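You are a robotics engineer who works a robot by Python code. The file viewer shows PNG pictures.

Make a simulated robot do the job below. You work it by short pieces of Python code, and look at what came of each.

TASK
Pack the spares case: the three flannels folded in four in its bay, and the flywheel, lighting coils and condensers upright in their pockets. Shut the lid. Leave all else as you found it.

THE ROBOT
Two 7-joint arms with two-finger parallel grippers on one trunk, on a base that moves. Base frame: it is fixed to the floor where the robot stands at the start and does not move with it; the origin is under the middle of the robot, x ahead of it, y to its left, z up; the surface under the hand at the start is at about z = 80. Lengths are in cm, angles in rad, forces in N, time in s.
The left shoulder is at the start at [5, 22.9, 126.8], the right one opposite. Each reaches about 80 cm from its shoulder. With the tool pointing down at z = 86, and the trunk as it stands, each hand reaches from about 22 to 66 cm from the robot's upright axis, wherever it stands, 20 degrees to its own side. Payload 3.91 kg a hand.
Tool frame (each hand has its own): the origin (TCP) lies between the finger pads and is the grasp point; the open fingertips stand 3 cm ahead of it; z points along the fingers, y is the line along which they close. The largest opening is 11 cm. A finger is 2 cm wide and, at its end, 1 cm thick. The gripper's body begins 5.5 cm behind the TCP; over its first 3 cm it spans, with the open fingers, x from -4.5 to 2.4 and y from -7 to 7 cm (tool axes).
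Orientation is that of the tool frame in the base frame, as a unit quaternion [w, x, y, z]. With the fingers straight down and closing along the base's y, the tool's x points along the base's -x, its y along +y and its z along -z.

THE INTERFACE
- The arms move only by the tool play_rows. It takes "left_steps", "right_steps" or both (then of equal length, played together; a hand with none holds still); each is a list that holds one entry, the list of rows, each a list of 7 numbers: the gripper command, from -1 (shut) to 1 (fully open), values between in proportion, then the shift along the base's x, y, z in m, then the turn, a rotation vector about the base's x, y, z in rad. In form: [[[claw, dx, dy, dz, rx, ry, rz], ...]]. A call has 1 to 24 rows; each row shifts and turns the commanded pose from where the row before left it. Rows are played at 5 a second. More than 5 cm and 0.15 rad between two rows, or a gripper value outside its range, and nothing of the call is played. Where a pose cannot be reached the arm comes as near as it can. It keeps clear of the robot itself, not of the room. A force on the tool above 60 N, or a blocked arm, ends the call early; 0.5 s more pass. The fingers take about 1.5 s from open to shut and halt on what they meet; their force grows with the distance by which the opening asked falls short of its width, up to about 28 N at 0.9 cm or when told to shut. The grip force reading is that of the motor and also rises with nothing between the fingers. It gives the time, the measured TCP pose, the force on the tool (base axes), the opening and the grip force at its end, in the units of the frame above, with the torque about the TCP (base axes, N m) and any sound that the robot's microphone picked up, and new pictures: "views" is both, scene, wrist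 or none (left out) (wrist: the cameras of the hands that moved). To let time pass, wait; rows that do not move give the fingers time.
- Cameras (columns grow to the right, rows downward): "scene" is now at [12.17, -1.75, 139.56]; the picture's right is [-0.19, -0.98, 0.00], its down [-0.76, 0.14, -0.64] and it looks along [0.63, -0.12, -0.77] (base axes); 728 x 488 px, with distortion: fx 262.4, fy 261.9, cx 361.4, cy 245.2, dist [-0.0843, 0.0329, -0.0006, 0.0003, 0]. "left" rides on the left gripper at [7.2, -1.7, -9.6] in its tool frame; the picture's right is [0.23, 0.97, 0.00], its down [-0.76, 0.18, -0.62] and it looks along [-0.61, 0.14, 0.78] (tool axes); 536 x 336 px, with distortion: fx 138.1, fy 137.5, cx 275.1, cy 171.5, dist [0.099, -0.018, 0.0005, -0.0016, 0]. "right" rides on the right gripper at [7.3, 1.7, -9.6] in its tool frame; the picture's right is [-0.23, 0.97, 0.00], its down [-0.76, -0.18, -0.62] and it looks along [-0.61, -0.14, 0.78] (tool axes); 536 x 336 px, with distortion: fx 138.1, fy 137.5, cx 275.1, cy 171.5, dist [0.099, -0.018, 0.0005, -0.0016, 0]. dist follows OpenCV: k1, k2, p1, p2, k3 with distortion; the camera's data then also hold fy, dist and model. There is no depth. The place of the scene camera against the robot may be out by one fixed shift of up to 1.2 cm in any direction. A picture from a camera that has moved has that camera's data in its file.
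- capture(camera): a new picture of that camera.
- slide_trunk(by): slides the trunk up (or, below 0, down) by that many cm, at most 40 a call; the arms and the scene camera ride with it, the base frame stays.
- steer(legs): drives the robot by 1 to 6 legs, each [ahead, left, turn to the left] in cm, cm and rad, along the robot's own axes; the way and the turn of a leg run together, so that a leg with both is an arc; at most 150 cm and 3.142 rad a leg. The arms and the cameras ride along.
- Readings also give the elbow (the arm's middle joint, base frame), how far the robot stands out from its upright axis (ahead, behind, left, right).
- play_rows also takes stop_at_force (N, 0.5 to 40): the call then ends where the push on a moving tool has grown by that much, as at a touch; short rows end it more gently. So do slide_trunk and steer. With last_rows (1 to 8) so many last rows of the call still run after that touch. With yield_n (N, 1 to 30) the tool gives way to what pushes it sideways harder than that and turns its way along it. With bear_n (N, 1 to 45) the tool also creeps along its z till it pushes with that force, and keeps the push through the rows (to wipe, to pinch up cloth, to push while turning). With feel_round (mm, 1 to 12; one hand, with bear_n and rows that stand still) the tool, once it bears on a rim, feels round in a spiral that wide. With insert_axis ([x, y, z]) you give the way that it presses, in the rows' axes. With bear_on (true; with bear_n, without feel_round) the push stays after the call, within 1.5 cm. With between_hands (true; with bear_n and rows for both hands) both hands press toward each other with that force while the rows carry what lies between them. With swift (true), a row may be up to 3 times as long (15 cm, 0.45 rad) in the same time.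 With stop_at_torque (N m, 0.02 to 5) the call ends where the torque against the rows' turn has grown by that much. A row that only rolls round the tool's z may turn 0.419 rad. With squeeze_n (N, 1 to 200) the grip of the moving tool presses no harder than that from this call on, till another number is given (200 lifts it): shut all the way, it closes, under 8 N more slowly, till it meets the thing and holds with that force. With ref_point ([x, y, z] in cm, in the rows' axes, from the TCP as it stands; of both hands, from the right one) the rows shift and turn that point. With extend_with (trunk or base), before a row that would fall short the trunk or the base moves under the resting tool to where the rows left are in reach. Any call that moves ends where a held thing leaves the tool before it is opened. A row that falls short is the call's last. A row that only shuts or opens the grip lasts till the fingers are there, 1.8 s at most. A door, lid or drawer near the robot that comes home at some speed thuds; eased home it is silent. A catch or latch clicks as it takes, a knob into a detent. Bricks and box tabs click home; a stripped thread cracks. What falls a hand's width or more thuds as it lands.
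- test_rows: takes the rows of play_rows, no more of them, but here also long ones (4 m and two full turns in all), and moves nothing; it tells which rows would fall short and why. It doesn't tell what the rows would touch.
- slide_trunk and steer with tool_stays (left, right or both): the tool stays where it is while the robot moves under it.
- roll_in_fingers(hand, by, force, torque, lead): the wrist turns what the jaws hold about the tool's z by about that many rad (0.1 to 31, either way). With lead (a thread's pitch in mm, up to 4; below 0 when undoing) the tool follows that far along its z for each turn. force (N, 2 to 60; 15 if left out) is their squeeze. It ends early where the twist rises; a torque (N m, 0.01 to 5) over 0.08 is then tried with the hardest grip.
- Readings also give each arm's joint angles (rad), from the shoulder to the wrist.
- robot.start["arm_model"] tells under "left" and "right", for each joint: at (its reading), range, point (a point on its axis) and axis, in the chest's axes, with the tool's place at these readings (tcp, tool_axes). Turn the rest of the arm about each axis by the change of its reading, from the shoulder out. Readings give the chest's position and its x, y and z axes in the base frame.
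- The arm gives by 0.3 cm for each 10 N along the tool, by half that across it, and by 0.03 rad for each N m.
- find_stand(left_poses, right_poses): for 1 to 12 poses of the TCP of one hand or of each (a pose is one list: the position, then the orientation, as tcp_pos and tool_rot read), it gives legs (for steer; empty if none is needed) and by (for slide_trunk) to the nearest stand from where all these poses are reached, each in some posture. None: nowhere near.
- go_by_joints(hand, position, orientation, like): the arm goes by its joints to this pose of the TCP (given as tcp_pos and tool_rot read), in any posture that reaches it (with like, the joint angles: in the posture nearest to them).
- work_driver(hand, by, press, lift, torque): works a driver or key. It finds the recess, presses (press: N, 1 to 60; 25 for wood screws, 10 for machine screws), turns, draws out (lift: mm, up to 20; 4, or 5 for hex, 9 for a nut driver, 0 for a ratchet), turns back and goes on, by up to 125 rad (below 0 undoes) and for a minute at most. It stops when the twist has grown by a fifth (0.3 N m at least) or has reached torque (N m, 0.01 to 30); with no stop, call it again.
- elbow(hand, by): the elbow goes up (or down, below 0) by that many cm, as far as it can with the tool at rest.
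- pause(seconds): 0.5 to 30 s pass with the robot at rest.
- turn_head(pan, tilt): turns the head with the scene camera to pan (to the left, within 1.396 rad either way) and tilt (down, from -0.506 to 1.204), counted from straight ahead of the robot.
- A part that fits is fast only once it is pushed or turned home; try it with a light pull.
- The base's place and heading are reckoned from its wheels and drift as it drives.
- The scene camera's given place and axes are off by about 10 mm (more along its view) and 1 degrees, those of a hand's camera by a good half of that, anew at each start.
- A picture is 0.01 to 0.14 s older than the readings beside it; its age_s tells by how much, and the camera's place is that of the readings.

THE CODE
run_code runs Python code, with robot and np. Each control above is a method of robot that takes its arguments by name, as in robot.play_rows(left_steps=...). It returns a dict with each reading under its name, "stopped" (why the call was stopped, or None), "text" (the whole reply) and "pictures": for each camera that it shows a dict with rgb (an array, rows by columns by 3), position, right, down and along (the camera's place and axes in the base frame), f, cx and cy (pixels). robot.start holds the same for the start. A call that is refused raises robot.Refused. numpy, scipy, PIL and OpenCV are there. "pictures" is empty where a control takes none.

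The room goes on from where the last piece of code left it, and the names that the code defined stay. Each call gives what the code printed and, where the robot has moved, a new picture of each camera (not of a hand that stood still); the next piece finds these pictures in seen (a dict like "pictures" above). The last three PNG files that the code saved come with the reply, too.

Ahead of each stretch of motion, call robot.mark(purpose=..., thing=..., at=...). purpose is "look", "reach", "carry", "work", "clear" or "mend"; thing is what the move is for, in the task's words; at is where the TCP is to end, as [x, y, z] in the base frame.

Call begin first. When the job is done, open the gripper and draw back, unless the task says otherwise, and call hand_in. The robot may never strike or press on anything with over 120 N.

Request:
begin()

```text
The code runs in /workdir/runs/start0.
time: 0.0
left_tcp_pos: [49.16, 16.02, 101.24]
left_tool_rot: [0.003, -0.003, 1.0, 0.001]
left_ft_force: [0.0, 0.0, 0.0]
left_ft_torque: [0.0, 0.0, 0.0]
left_finger_gap: 11.0
left_gripper_force: 0.0
left_joint angles: [1.321, 0.63, -1.431, 1.613, -1.777, 1.571, -2.168]
left_elbow: [30.52, 39.59, 120.61]
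right_tcp_pos: [47.26, -28.43, 95.79]
right_tool_rot: [0.002, -0.003, 1.0, 0.004]
right_ft_force: [0.0, 0.0, 0.0]
right_ft_torque: [0.0, 0.0, 0.0]
right_finger_gap: 11.0
right_gripper_force: 0.0
right_joint angles: [0.513, 0.463, -0.281, 1.655, 0.606, -2.007, 0.318]
right_elbow: [20.39, -36.19, 103.41]
trunk travel left (down, up): [-48.8, 1.5]
robot x, y, heading: [0.11, -0.24, -0.001]
stands out: [54.0, 30.0, 46.0, 43.0]
chest position: [-0.0, -0.02, 126.84]
chest axes: [[1.0, 0.0, 0.0], [0.0, 1.0, 0.0], [0.0, 0.0, 1.0]]
head pan, tilt: [-0.187, 0.878]
at 0 s; pictures: scene, right, left
```

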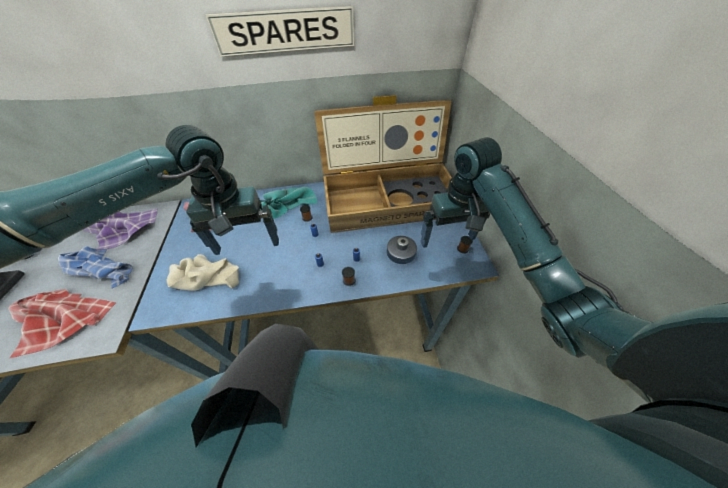

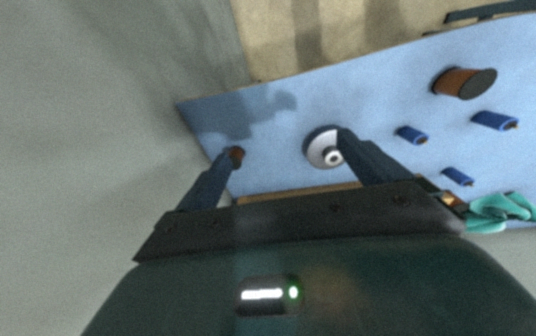

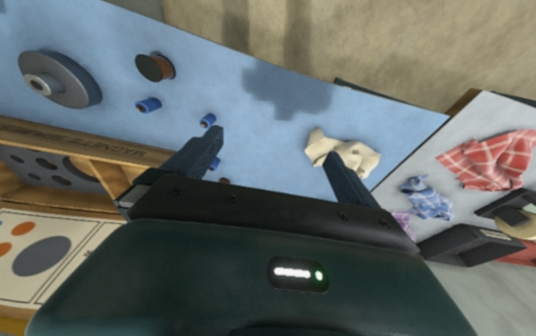

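```python
import cv2, numpy as np
from PIL import Image
st=robot.start
print(st.keys())
for k,v in st['pictures'].items():
    print(k,{a:(b if a!='rgb' else b.shape) for a,b in v.items()})
print(st['arm_model'])
def save(img,name,box=None,s=3):
    im=Image.fromarray(img)
    if box: im=im.crop(box)
    im=im.resize((int(im.width*s),int(im.height*s)),Image.LANCZOS)
    im.save(name)
sc=st['pictures']['scene']['rgb']
save(sc,'a.png',(270,80,520,310),5)
save(sc,'b.png',(0,170,300,380),4)
```

```text
dict_keys(['stopped', 'text', 'time', 'left_tcp_pos', 'left_tool_rot', 'left_ft_force', 'left_ft_torque', 'left_finger_gap', 'left_gripper_force', 'left_joint angles', 'left_elbow', 'right_tcp_pos', 'right_tool_rot', 'right_ft_force', 'right_ft_torque', 'right_finger_gap', 'right_gripper_force', 'right_joint angles', 'right_elbow', 'trunk travel left (down, up)', 'robot x, y, heading', 'stands out', 'chest position', 'chest axes', 'head pan, tilt', 'pictures', 'arm_model'])
scene {'position': array([ 12.17,  -1.75, 139.56]), 'right': array([-0.1859, -0.9826,  0.    ]), 'down': array([-0.7558,  0.143 , -0.639 ]), 'along': array([ 0.6279, -0.1188, -0.7692]), 'f': 262.4, 'cx': 361.4, 'cy': 245.2, 'fy': 261.9, 'dist': array([-0.0843,  0.0329, -0.0006,  0.0003,  0.    ]), 'model': 'radial', 'age_s': 0.041, 'rgb': (488, 728, 3)}
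right {'position': array([ 39.9 , -26.83, 105.36]), 'right': array([0.2208, 0.9753, 0.0076]), 'down': array([ 0.7598, -0.1768,  0.6257]), 'along': array([ 0.6116, -0.1324, -0.7801]), 'f': 138.1, 'cx': 275.1, 'cy': 171.5, 'fy': 137.5, 'dist': array([ 0.099 , -0.018 ,  0.0005, -0.0016,  0.    ]), 'model': 'radial', 'age_s': 0.026, 'rgb': (336, 536, 3)}
left {'position': array([ 41.89,  14.19, 110.77]), 'right': array([-0.2337,  0.9723,  0.    ]), 'down': array([0.7571, 0.1821, 0.6273]), 'along': array([ 0.61  ,  0.1467, -0.7787]), 'f': 138.1, 'cx': 275.1, 'cy': 171.5, 'fy': 137.5, 'dist': array([ 0.099 , -0.018 ,  0.0005, -0.0016,  0.    ]), 'model': 'radial', 'age_s': 0.039, 'rgb': (336, 536, 3)}
{'left': {'at': [1.32139, 0.63076, -1.43047, 1.61321, -1.77675, 1.56992, -2.1677], 'range': [[-1.15192, 2.96706], [-0.40143, 2.56563], [-2.56563, 2.56563], [0.03491, 2.51327], [-2.86234, 2.86234], [-2.00713, 2.00713], [-3.00197, 3.00197]], 'point': [[5.0, 16.46, 0.0], [5.0, 22.9, 0.0], [12.28, 28.38, -1.85], [30.46, 39.58, -6.2], [37.52, 32.78, -6.6], [49.07, 15.98, -6.6], [49.1, 15.99, -12.1]], 'axis': [[0.0, -1.0, 0.0], [0.2469, 0.0, 0.969], [-0.7826, -0.5898, 0.1994], [-0.1645, -0.1129, -0.9799], [-0.5667, 0.824, 0.0002], [0.8239, 0.5667, 0.005], [-0.0045, -0.0023, 1.0]], 'slides': [False, False, False, False, False, False, False], 'tcp': [49.16, 16.02, -25.6], 'tool_axes': [[-1.0, -0.0055, -0.0045], [-0.0056, 1.0, 0.0023], [0.0045, 0.0023, -1.0]]}, 'right': {'at': [0.51382, 0.46286, -0.2803, 1.65457, 0.60615, -2.00748, 0.3173], 'range': [[-1.15192, 2.96706], [-0.40143, 2.56563], [-2.56563, 2.56563], [0.03491, 2.51327], [-2.86234, 2.86234], [-2.00713, 2.00713], [-3.00197, 3.00197]], 'point': [[5.0, -16.46, 0.0], [5.0, -22.9, 0.0], [9.09, -27.05, -7.25], [20.43, -36.25, -23.43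], [29.69, -34.37, -20.81], [47.19, -28.57, -12.06], [47.21, -28.53, -17.56]], 'axis': [[0.0, -1.0, 0.0], [-0.8709, 0.0, -0.4915], [0.4398, -0.4465, -0.7792], [0.0301, -0.8598, 0.5097], [0.8577, 0.2841, 0.4286], [0.3172, -0.9484, -0.0061], [0.004, 0.0078, -1.0]], 'slides': [False, False, False, False, False, False, False], 'tcp': [47.26, -28.43, -31.06], 'tool_axes': [[-1.0, -0.0054, -0.004], [-0.0054, 1.0, 0.0078], [0.004, 0.0078, -1.0]]}}
at 0 s; pictures: a.png, b.png
```

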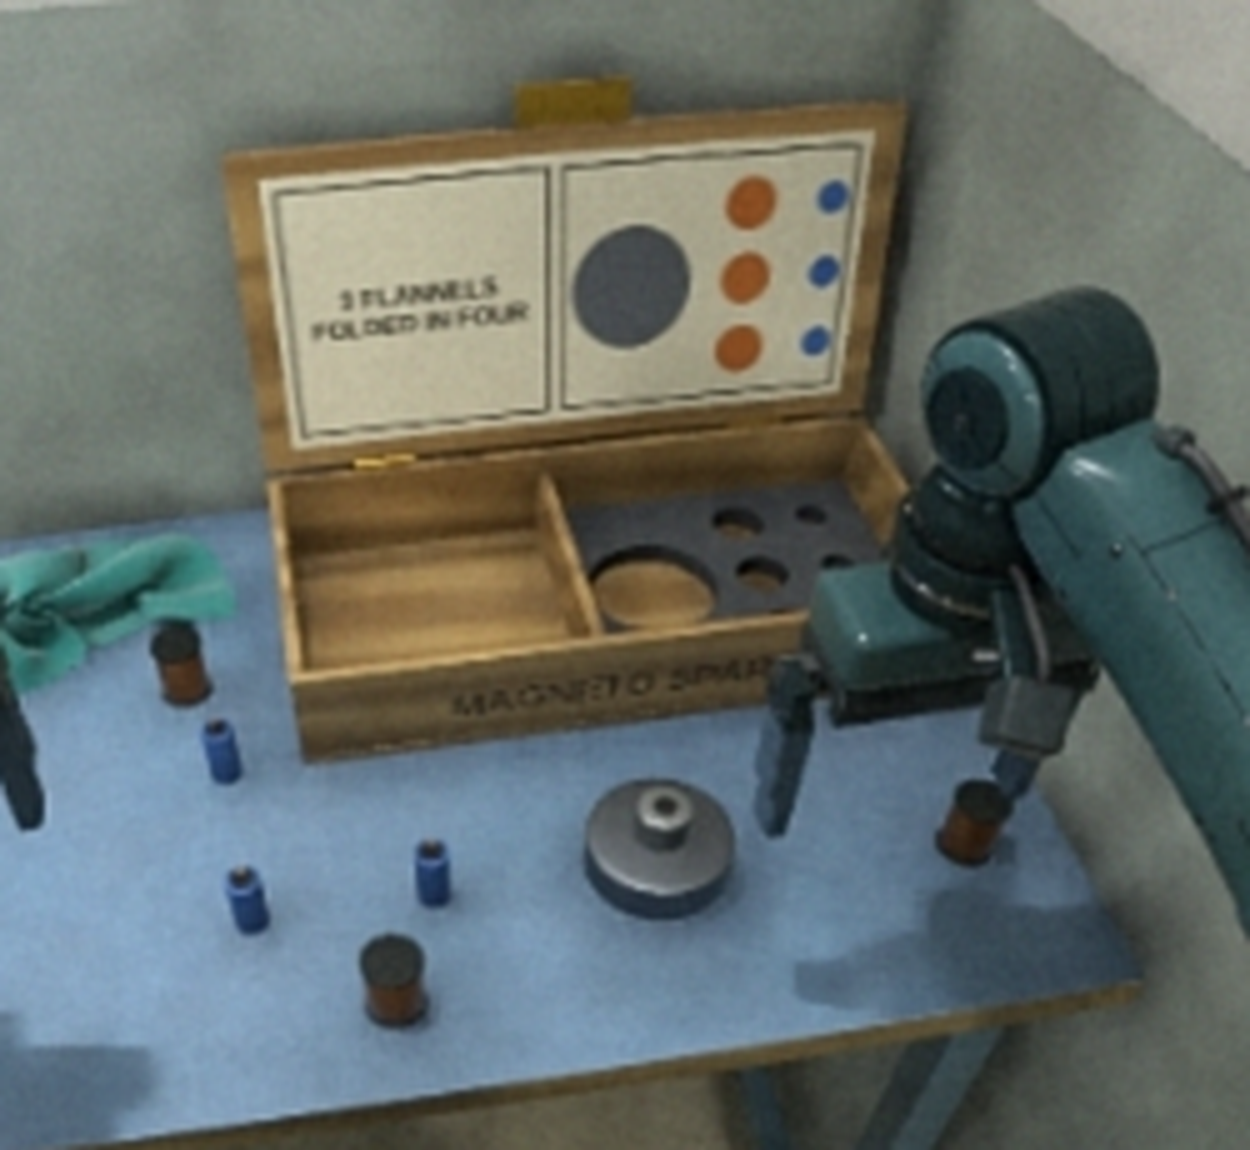

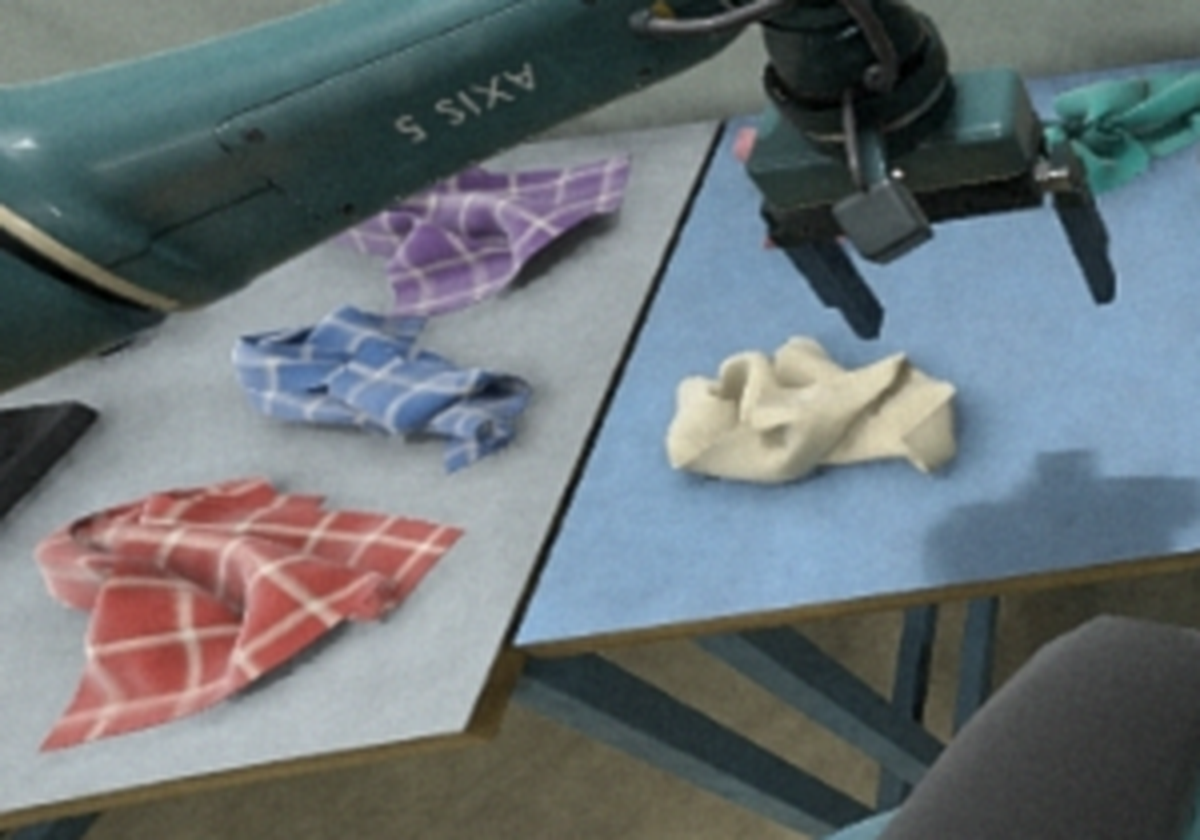

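```python
robot.mark(purpose="look",thing="flannels",at=[49.16,16.02,101.24])
r=robot.turn_head(pan=0.6,tilt=0.75)
print(r['text'])
P1=r['pictures']['scene']
save(P1['rgb'],'a.png',None,2)
```

```text
time: 1.5
left_tcp_pos: [49.16, 16.02, 101.23]
left_tool_rot: [0.003, -0.003, 1.0, 0.001]
left_ft_force: [0.1, 0.0, 0.0]
left_ft_torque: [0.0, 0.01, 0.0]
left_finger_gap: 11.0
left_gripper_force: 0.1
left_joint angles: [1.321, 0.63, -1.431, 1.613, -1.777, 1.571, -2.168]
left_elbow: [30.52, 39.59, 120.61]
right_tcp_pos: [47.26, -28.43, 95.79]
right_tool_rot: [0.002, -0.003, 1.0, 0.004]
right_ft_force: [0.0, 0.0, 0.0]
right_ft_torque: [0.0, 0.0, 0.0]
right_finger_gap: 11.0
right_gripper_force: 0.0
right_joint angles: [0.513, 0.463, -0.281, 1.655, 0.606, -2.007, 0.318]
right_elbow: [20.39, -36.19, 103.41]
trunk travel left (down, up): [-48.8, 1.5]
robot x, y, heading: [0.11, -0.24, -0.001]
stands out: [54.0, 30.0, 46.0, 43.0]
chest position: [-0.0, -0.02, 126.84]
chest axes: [[1.0, 0.0, 0.0], [0.0, 1.0, 0.0], [0.0, 0.0, 1.0]]
head pan, tilt: [0.599, 0.752]
at 2 s; pictures: scene, a.png
```

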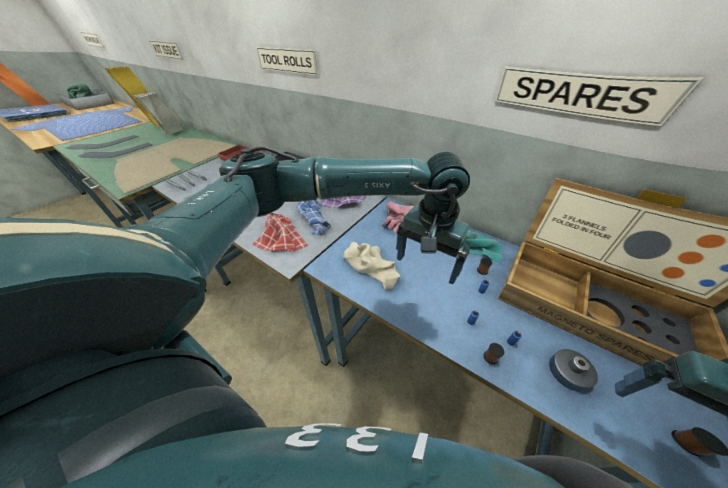

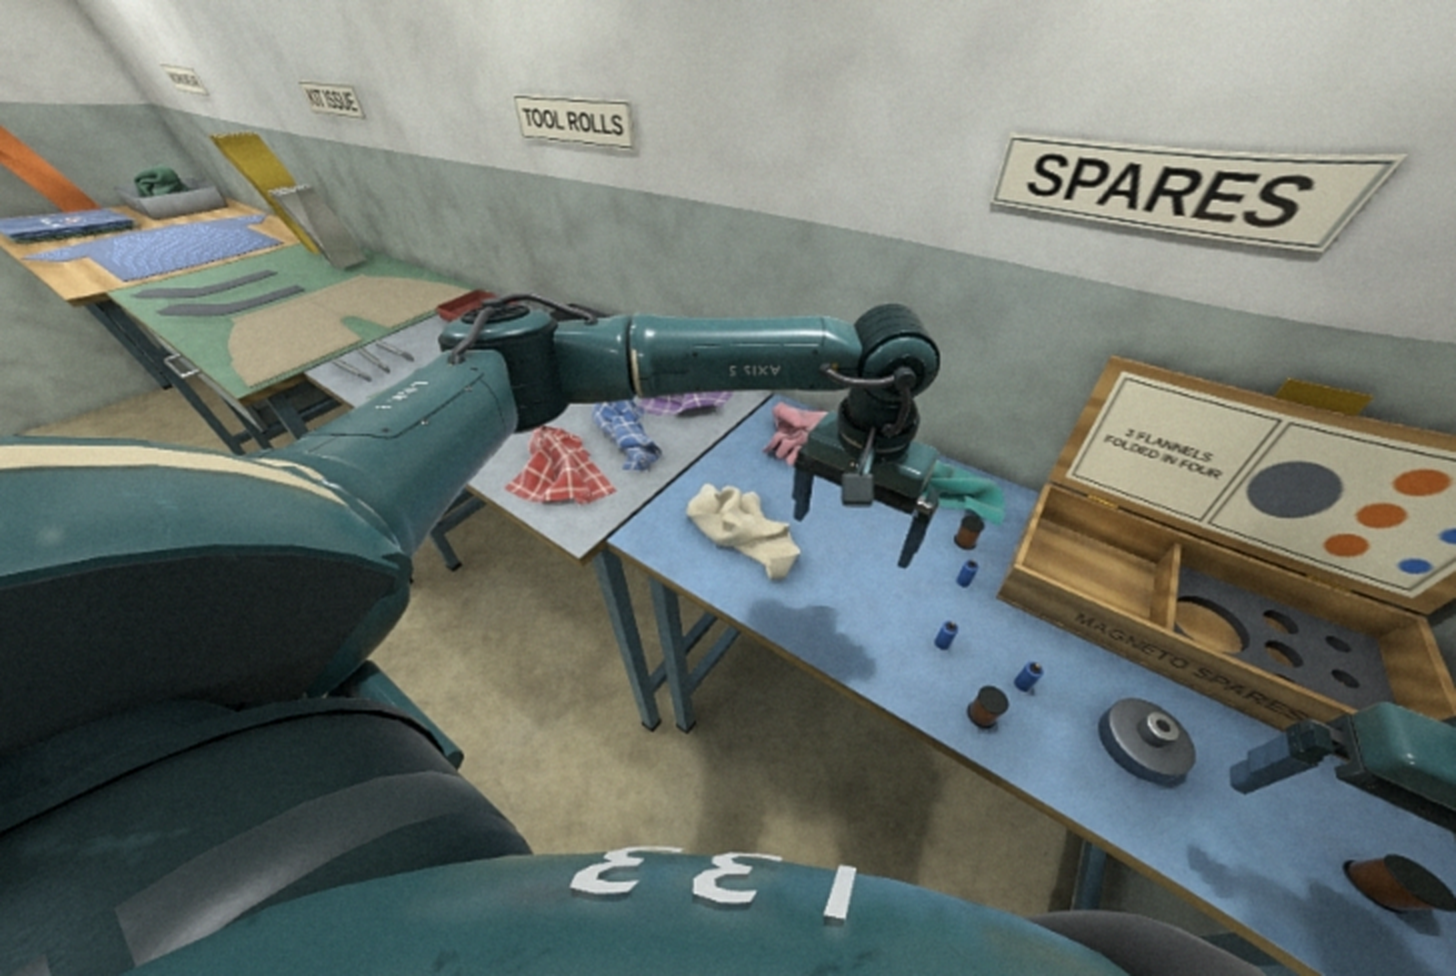

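```python
from scipy.spatial.transform import Rotation as Rot
def K(p): return np.array([[p['f'],0,p['cx']],[0,p['fy'],p['cy']],[0,0,1.]])
def ray(p,uv):
    uv=np.array(uv,float).reshape(-1,1,2)
    n=cv2.undistortPointsIter(uv,K(p),np.array(p['dist'],float),None,None,(3,100,1e-9)).reshape(-1,2)
    d=n[:,:1]*p['right']+n[:,1:]*p['down']+p['along']
    return d/np.linalg.norm(d,axis=1,keepdims=True)
def onz(p,uv,z):
    d=ray(p,uv); t=(np.array(z)-p['position'][2])/d[:,2]
    return np.squeeze(p['position']+d*t[:,None])
def proj(p,X):
    X=np.array(X,float).reshape(-1,3)-p['position']
    c=np.stack([X@p['right'],X@p['down'],X@p['along']],1)
    uv,_=cv2.projectPoints(c,np.zeros(3),np.zeros(3),K(p),np.array(p['dist'],float))
    return np.squeeze(uv)
def tri(obs):
    A=np.zeros((3,3));b=np.zeros(3)
    for p,uv in obs:
        d=ray(p,uv)[0];M=np.eye(3)-np.outer(d,d);A+=M;b+=M@p['position']
    X=np.linalg.solve(A,b)
    return X,[float(np.linalg.norm(np.cross(ray(p,uv)[0],X-p['position']))) for p,uv in obs]
def ortho(p,x0,x1,y0,y1,z=80,s=10,grid=5,name=None):
    # top view: up = +x, left = +y
    H=int((x1-x0)*s);W=int((y1-y0)*s)
    xs=x1-(np.arange(H)+.5)/s; ys=y1-(np.arange(W)+.5)/s
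    X,Y=np.meshgrid(xs,ys,indexing='ij')
    Pn=np.stack([X,Y,np.full_like(X,z)],-1).reshape(-1,3)-p['position']
    c=np.stack([Pn@p['right'],Pn@p['down'],Pn@p['along']],1)
    a=c[:,0]/c[:,2];b=c[:,1]/c[:,2];r2=a*a+b*b;k1,k2,p1,p2,k3=p['dist']
    f=1+k1*r2+k2*r2*r2
    u=(a*f+2*p1*a*b+p2*(r2+2*a*a))*p['f']+p['cx'];v=(b*f+p1*(r2+2*b*b)+2*p2*a*b)*p['fy']+p['cy']
    bad=(c[:,2]<=0)|(r2>5.5);u[bad]=-10
    im=cv2.remap(p['rgb'],u.reshape(H,W).astype('f4'),v.reshape(H,W).astype('f4'),cv2.INTER_CUBIC)
    im=np.ascontiguousarray(im)
    if grid:
        ov=im.copy()
        for x in range(int(np.ceil(x0/grid))*grid,int(x1)+1,grid):
            yy=int((x1-x)*s);cv2.line(ov,(0,yy),(W,yy),(255,255,255),1)
        for y in range(int(np.ceil(y0/grid))*grid,int(y1)+1,grid):
            xx=int((y1-y)*s);cv2.line(ov,(xx,0),(xx,H),(255,255,255),1)
        im=cv2.addWeighted(im,.75,ov,.25,0)
        for x in range(int(np.ceil(x0/grid))*grid,int(x1)+1,grid):
            cv2.putText(im,str(x),(2,int((x1-x)*s)-2),0,.45,(255,255,0),1)
        for y in range(int(np.ceil(y0/grid))*grid,int(y1)+1,grid):
            cv2.putText(im,str(y),(int((y1-y)*s)+2,12),0,.45,(255,255,0),1)
    if name: Image.fromarray(im).save(name)
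    return im
P0=st['pictures']['scene'];R0=st['pictures']['right'];L0=st['pictures']['left']
ortho(P0,25,100,-60,70,80,10,name='a.png');ortho(P1,25,100,-60,70,80,10,name='b.png')
ortho(L0,25,100,-60,70,80,10,name='c.png');
```

```text
at 2 s; pictures: a.png, b.png, c.png
```

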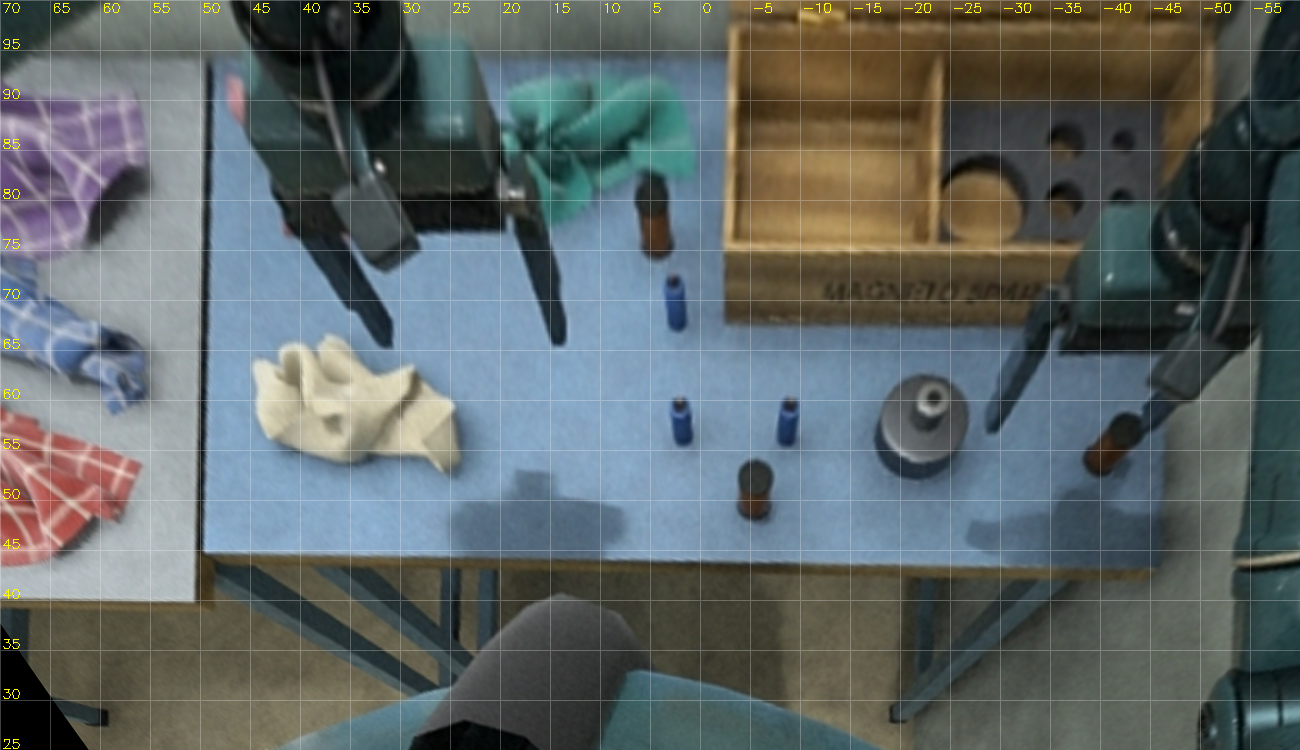

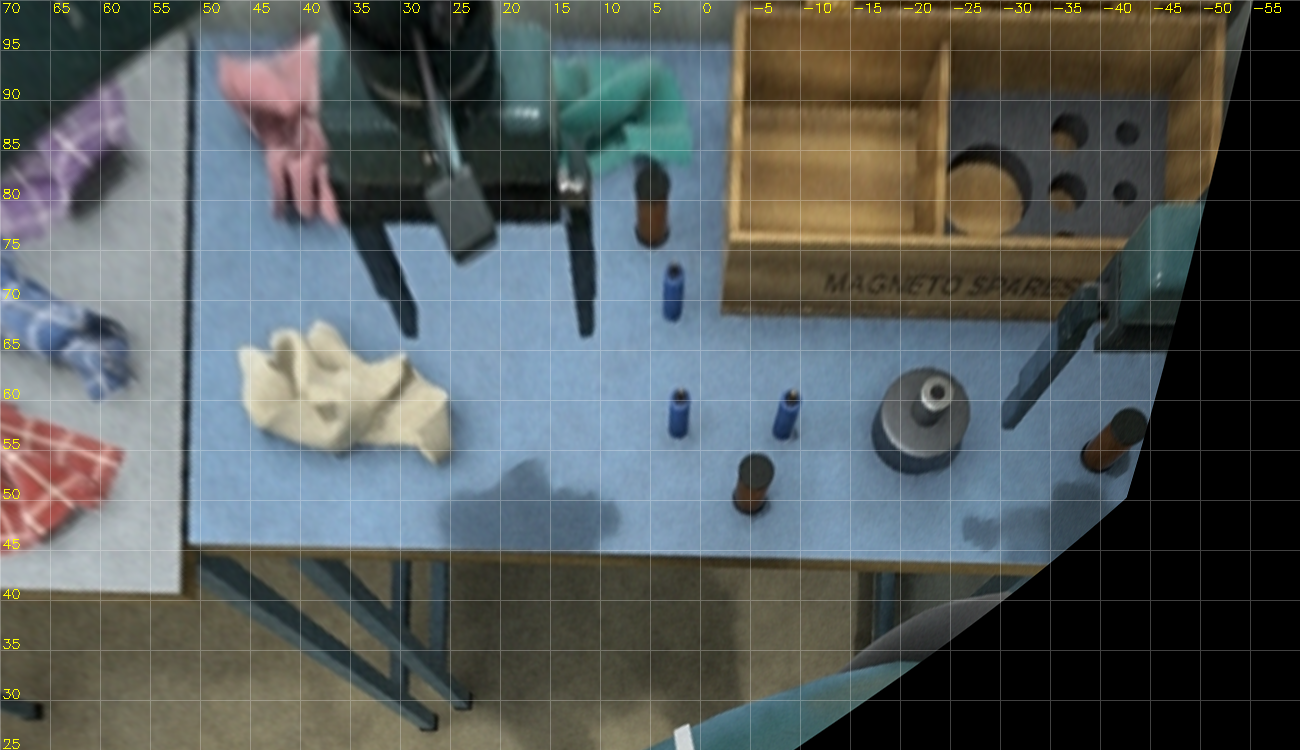

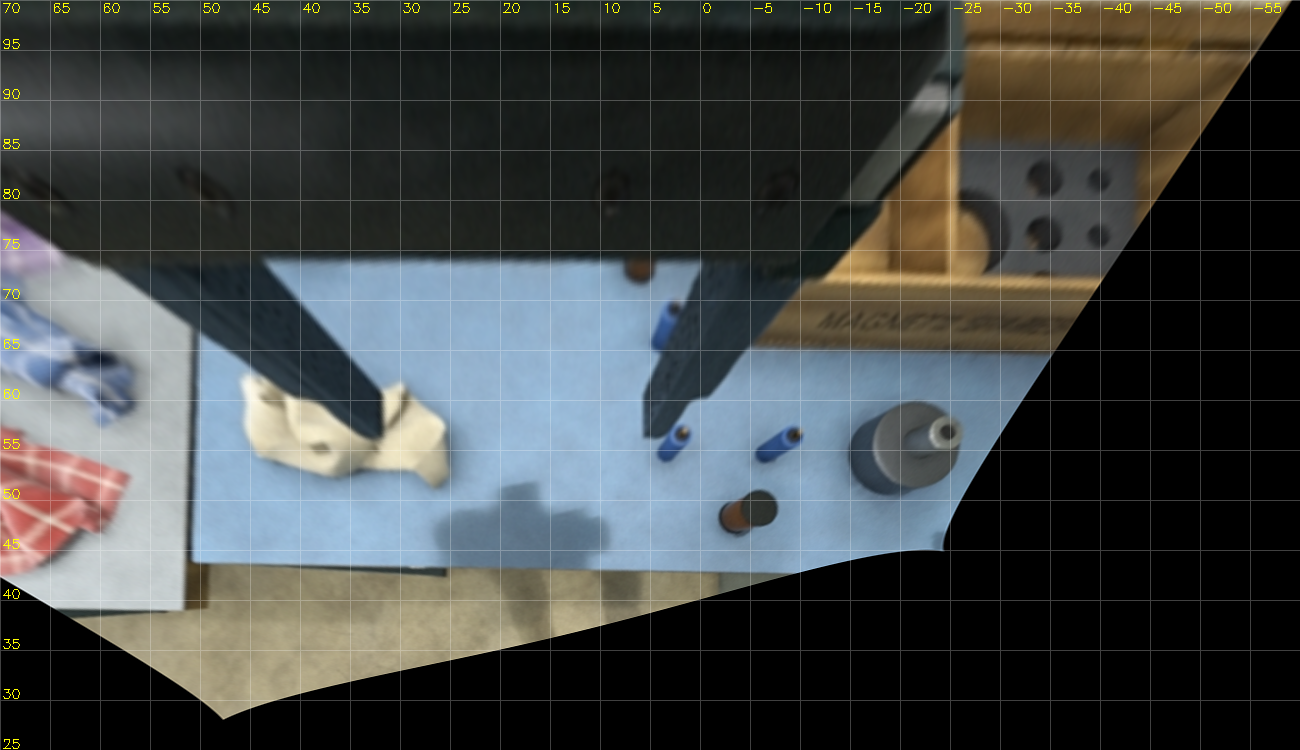

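```python
qd=[0,0,1,0]
print(robot.find_stand(right_poses=[[82,-38,87]+qd,[82,-33,87]+qd,[53,-39,85]+qd,[49,-4.5,85]+qd,[55,2.5,85]+qd,[74,5.5,85]+qd]))
for z in (70,55):
    rows=[[1,-0.10,0.28,(z-95.8)/100,0,0,0]]+[[1,-0.02,0,0,0,0,0]]*15
    print(robot.test_rows(right_steps=[rows])['text'])
```

```text
{'stopped': None, 'text': 'legs: [[22.5, -7.5, 0.0], [0.0, 0.0, 0.524]]\nby: -10.0', 'legs': [[22.5, -7.5, 0.0], [0.0, 0.0, 0.524]], 'by': -10.0, 'pictures': {}}
right hand would fall short: row 10, 11, 12, 13, 14, 15, 16 (row 10: the arm would meet the robot's body; short by 1.1 cm and 0.0 rad; no clear posture reaches the last pose from here; it does with the base -14.1 cm ahead and 14.1 to the left; with extend_with the robot looks for a place from which the rows are in reach)
right hand would fall short: row 1, 2, 3, 4, 5, 6, 7, 8, 9, 10, 11, 12, 13, 14, 15, 16 (row 1: the arm is stretched; short by 6.5 cm and 0.0 rad; no clear posture reaches the last pose from here; it does with the base -20.0 cm ahead and 0.0 to the left and the trunk moved by -15.0; with extend_with the robot looks for a place from which the rows are in reach)
at 2 s; pictures: scene
```

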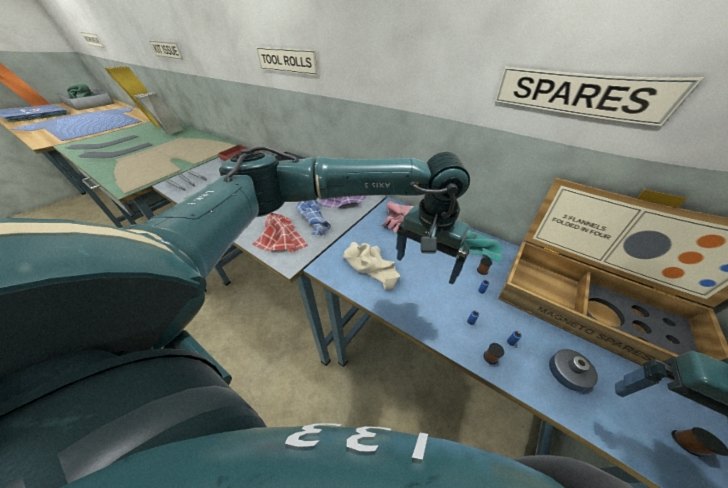

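```python
def zoom(img,box,s,name,step=10,marks=None):
    x0,y0,x1,y1=box
    im=cv2.resize(np.ascontiguousarray(img[y0:y1,x0:x1]),None,fx=s,fy=s,interpolation=cv2.INTER_CUBIC)
    for u in range((x0//step+1)*step,x1,step):
        xx=int((u-x0+.5)*s);cv2.line(im,(xx,0),(xx,8),(255,255,0),1);cv2.putText(im,str(u),(xx-12,20),0,.4,(255,255,0),1)
    for v in range((y0//step+1)*step,y1,step):
        yy=int((v-y0+.5)*s);cv2.line(im,(0,yy),(8,yy),(255,255,0),1);cv2.putText(im,str(v),(10,yy+4),0,.4,(255,255,0),1)
    if marks is not None:
        for m in np.array(marks).reshape(-1,2):
            cv2.circle(im,(int(round((m[0]-x0+.5)*s)),int(round((m[1]-y0+.5)*s))),2,(255,0,0),-1)
    if name: Image.fromarray(im).save(name)
    return im
zoom(R0['rgb'],(160,20,536,240),4,'a.png',20);zoom(L0['rgb'],(0,20,380,240),4,'b.png',20);zoom(P1['rgb'],(430,200,728,480),5,'c.png',20);
```

```text
at 2 s; pictures: a.png, b.png, c.png
```

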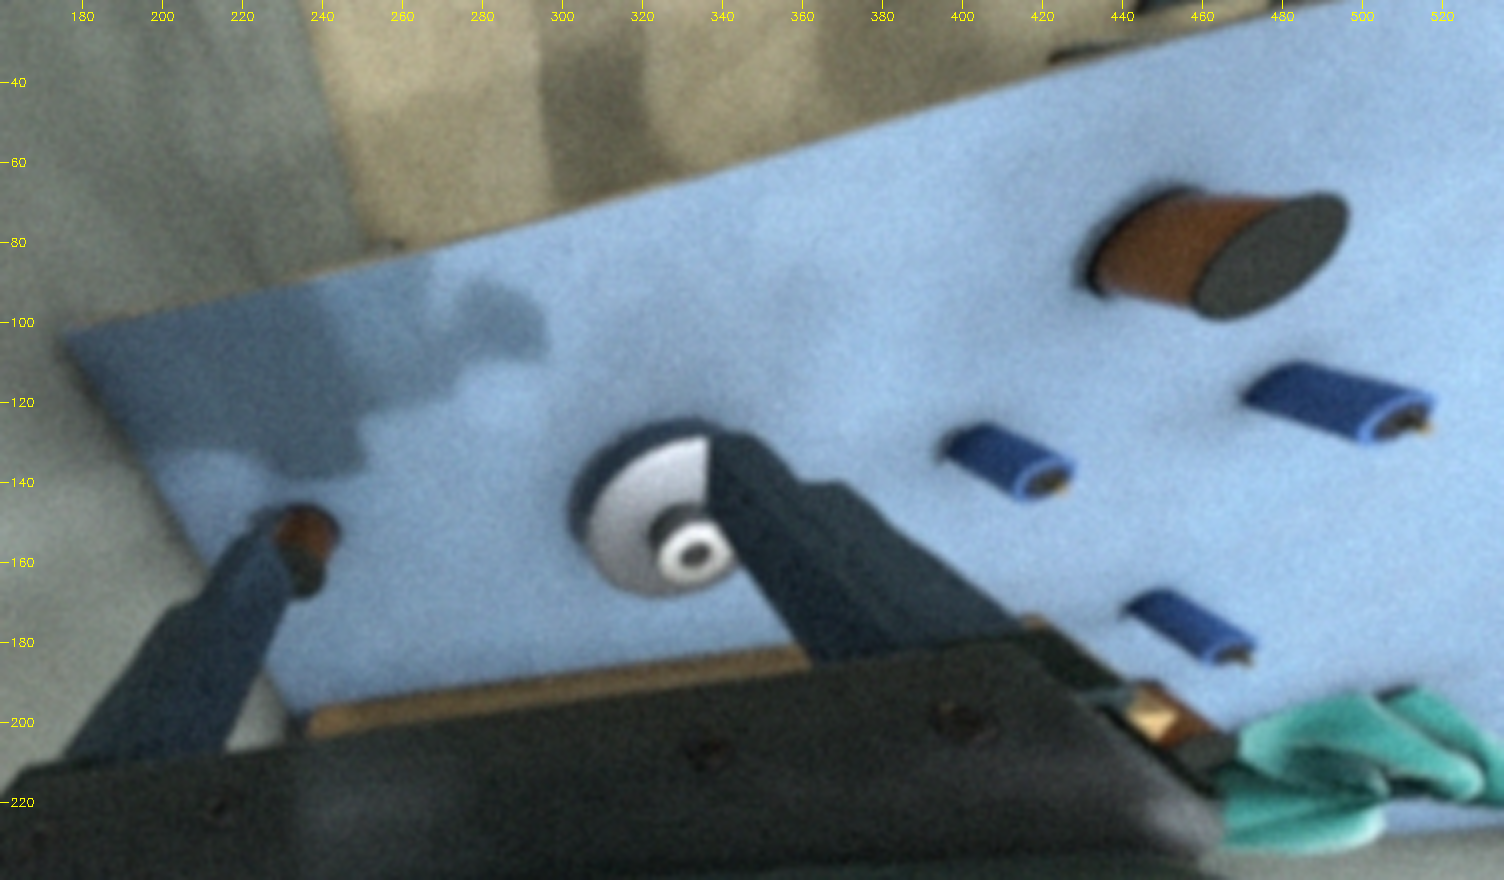

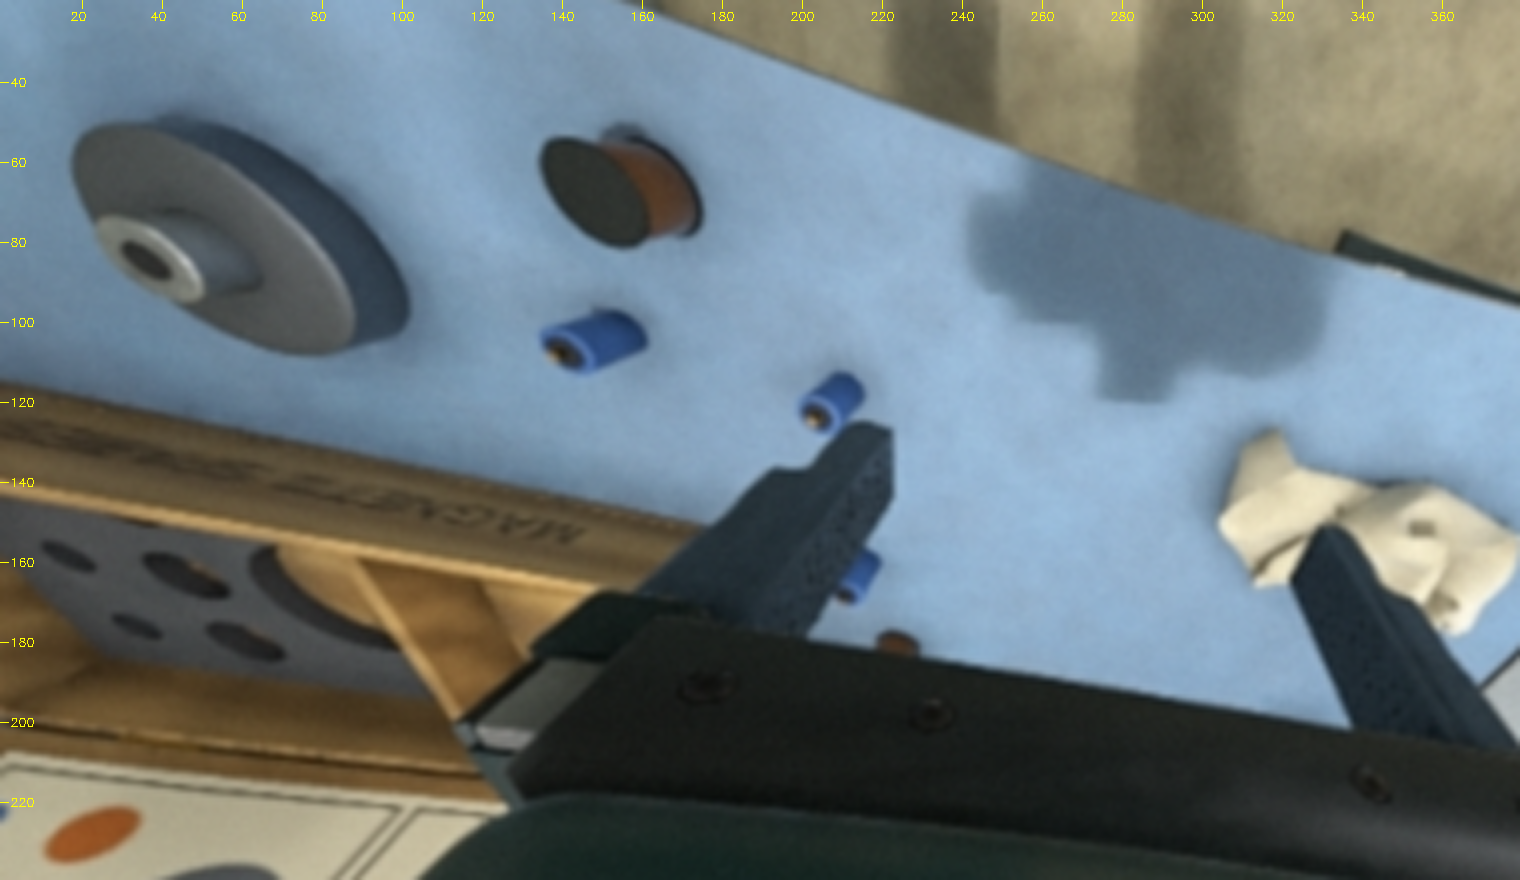

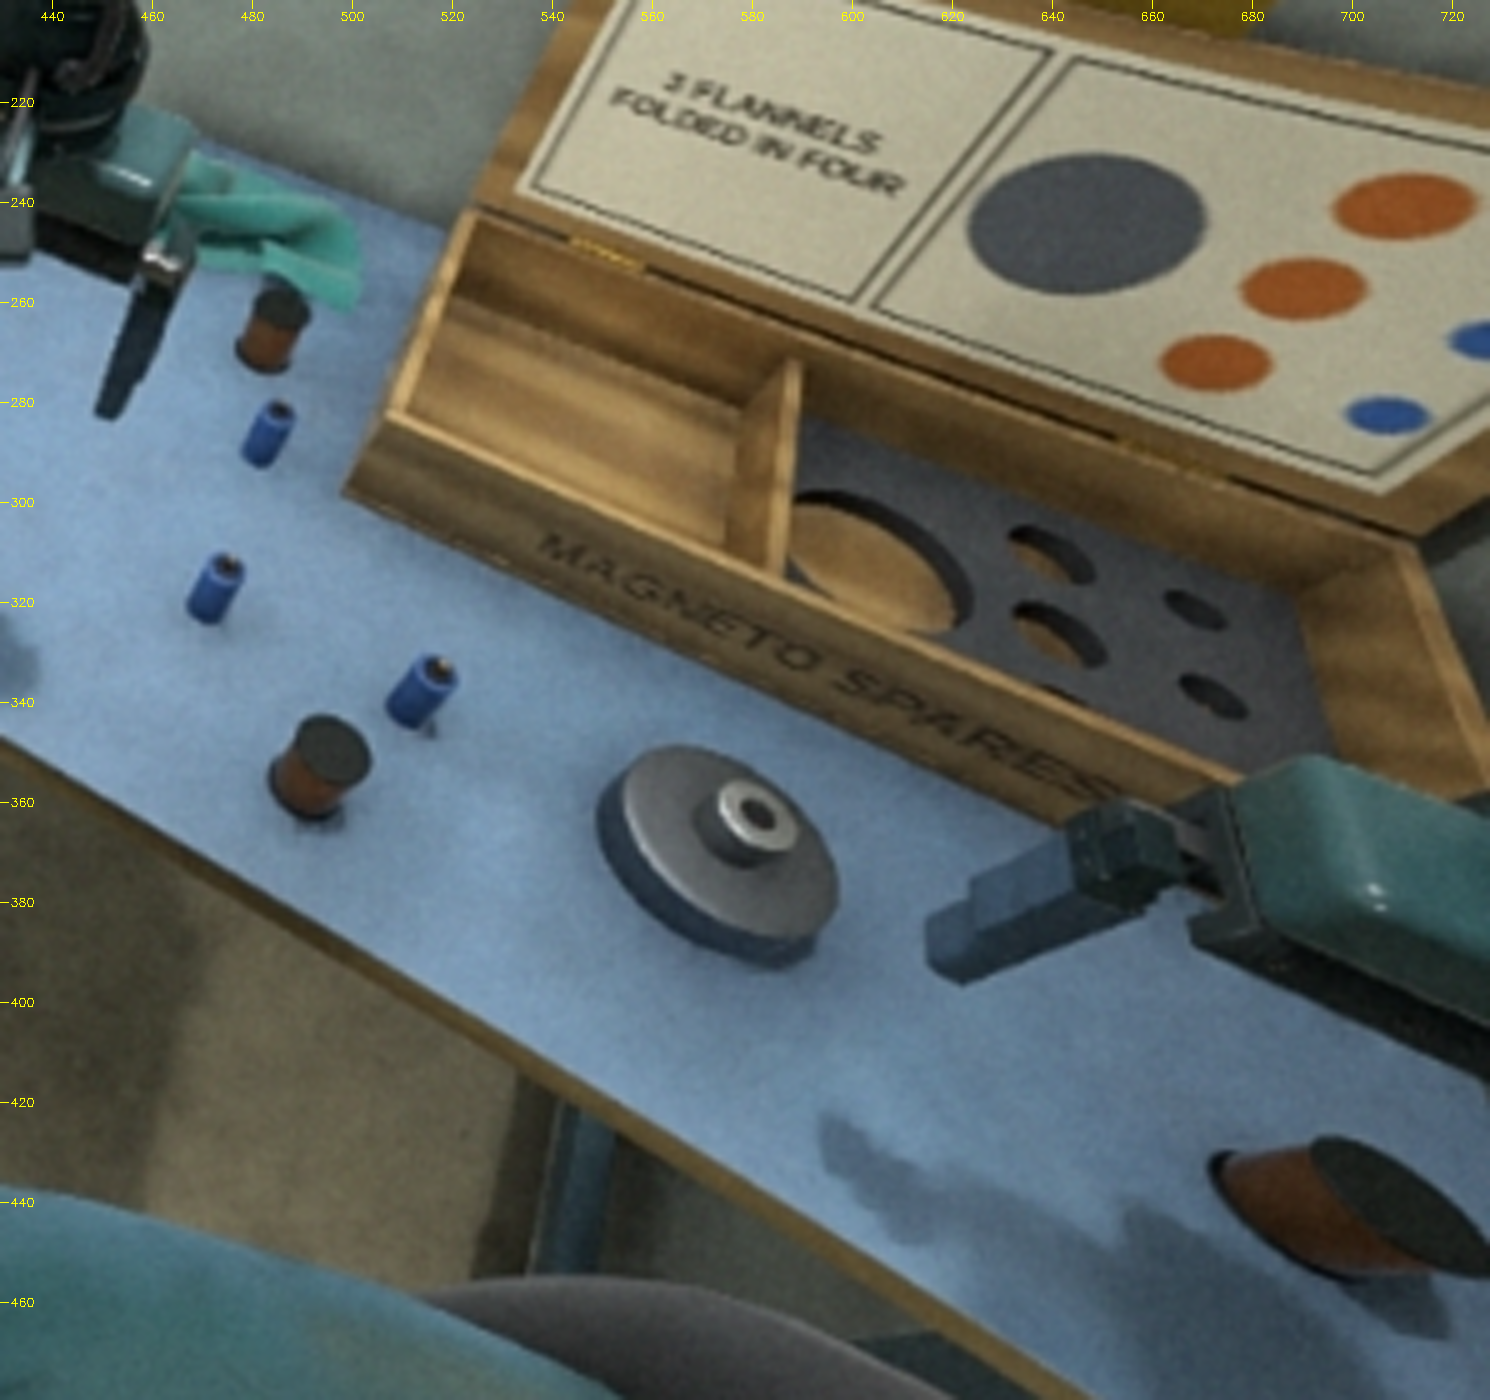

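```python
from scipy.optimize import least_squares
def q2R(q): return Rot.from_quat([q[1],q[2],q[3],q[0]])
def R2q(R):
    x,y,z,w=R.as_quat(); return [w,x,y,z]
PIC={}  # name -> dict(p,cam,stand,tcp,rot)
OBS=[]  # (pic, point, uv, sigma)
def addpic(n,p,cam,stand,rd=None):
    PIC[n]=dict(p=p,cam=cam,stand=stand)
    if rd is not None:
        PIC[n]['rd']={h:(np.array(rd[h+'_tcp_pos']),q2R(rd[h+'_tool_rot']),rd[h+'_finger_gap']) for h in('left','right')}
def addobs(n,x0,y0,s,d,sig=0.6):
    for k,v in d.items():
        OBS[:]=[o for o in OBS if not(o[0]==n and o[1]==k)]
        OBS.append((n,k,np.array([x0+v[0]/s-.5,y0+v[1]/s-.5]),sig))
addpic('P0',P0,'scene',0,st);addpic('P1',P1,'scene',0,st);addpic('R0',R0,'right',0,st);addpic('L0',L0,'left',0,st)
addobs('R0',160,20,4,dict(hub=(696,553),coilA=(1272,257),cb=(1045,478),ca=(1396,418),cc=(1230,653),tFR=(63,337),FRb=(308,710)))
addobs('L0',0,20,4,dict(hub=(146,260),coilA=(595,192),cb=(565,352),ca=(818,415),pk2=(186,576),pk3=(246,641),pc2=(68,556),pc3=(137,626),o1=(92,835)))
addobs('P1',430,200,5,dict(hub=(757,814),coilA=(333,751),cb=(437,671),ca=(227,567),cc=(280,410),coilB=(282,305),pk3=(1052,554),pk2=(1060,635),pc3=(1195,610),pc2=(1213,696),FLb=(343,493),FLt=(388,413),RLt=(470,210),RRt=(1412,543),o1=(1216,363),coilC=(1402,1207)))
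addobs('P0',270,80,5,dict(hub=(666,805),coilA=(392,960),cb=(431,851),ca=(243,878),cc=(218,729),coilB=(176,640),coilC=(982,801),pk3=(738,522),pk2=(762,573),pc3=(811,514),FLb=(305,760),FLt=(293,680),RLt=(270,480),RRt=(868,418),tFR=(1141,983),o1=(738,348)))
def toolpts(tcp,R,loc): return tcp+R.apply(loc)
tips=np.array([[sx,sy*y,3] for sy in(-1,1) for y in (5.5,6.5) for sx in(-1,1)])
tL=toolpts(*PIC['P0']['rd']['left'][:2],tips);tR=toolpts(*PIC['P0']['rd']['right'][:2],tips)
a=zoom(L0['rgb'],(190,110,360,190),8,None,10,proj(L0,tL));b=zoom(R0['rgb'],(200,110,370,190),8,None,10,proj(R0,tR))
Image.fromarray(np.vstack([a,b])).save('a.png')
a=zoom(P0['rgb'],(190,210,300,270),10,None,10,proj(P0,tL));b=zoom(P0['rgb'],(400,210,510,270),10,None,10,proj(P0,tR))
Image.fromarray(np.vstack([a,b])).save('b.png')
a=zoom(P1['rgb'],(380,235,490,295),10,None,10,proj(P1,tL));b=zoom(P1['rgb'],(590,350,700,410),10,None,10,proj(P1,tR))
Image.fromarray(np.vstack([a,b])).save('c.png')
```

```text
at 2 s; pictures: a.png, b.png, c.png
```

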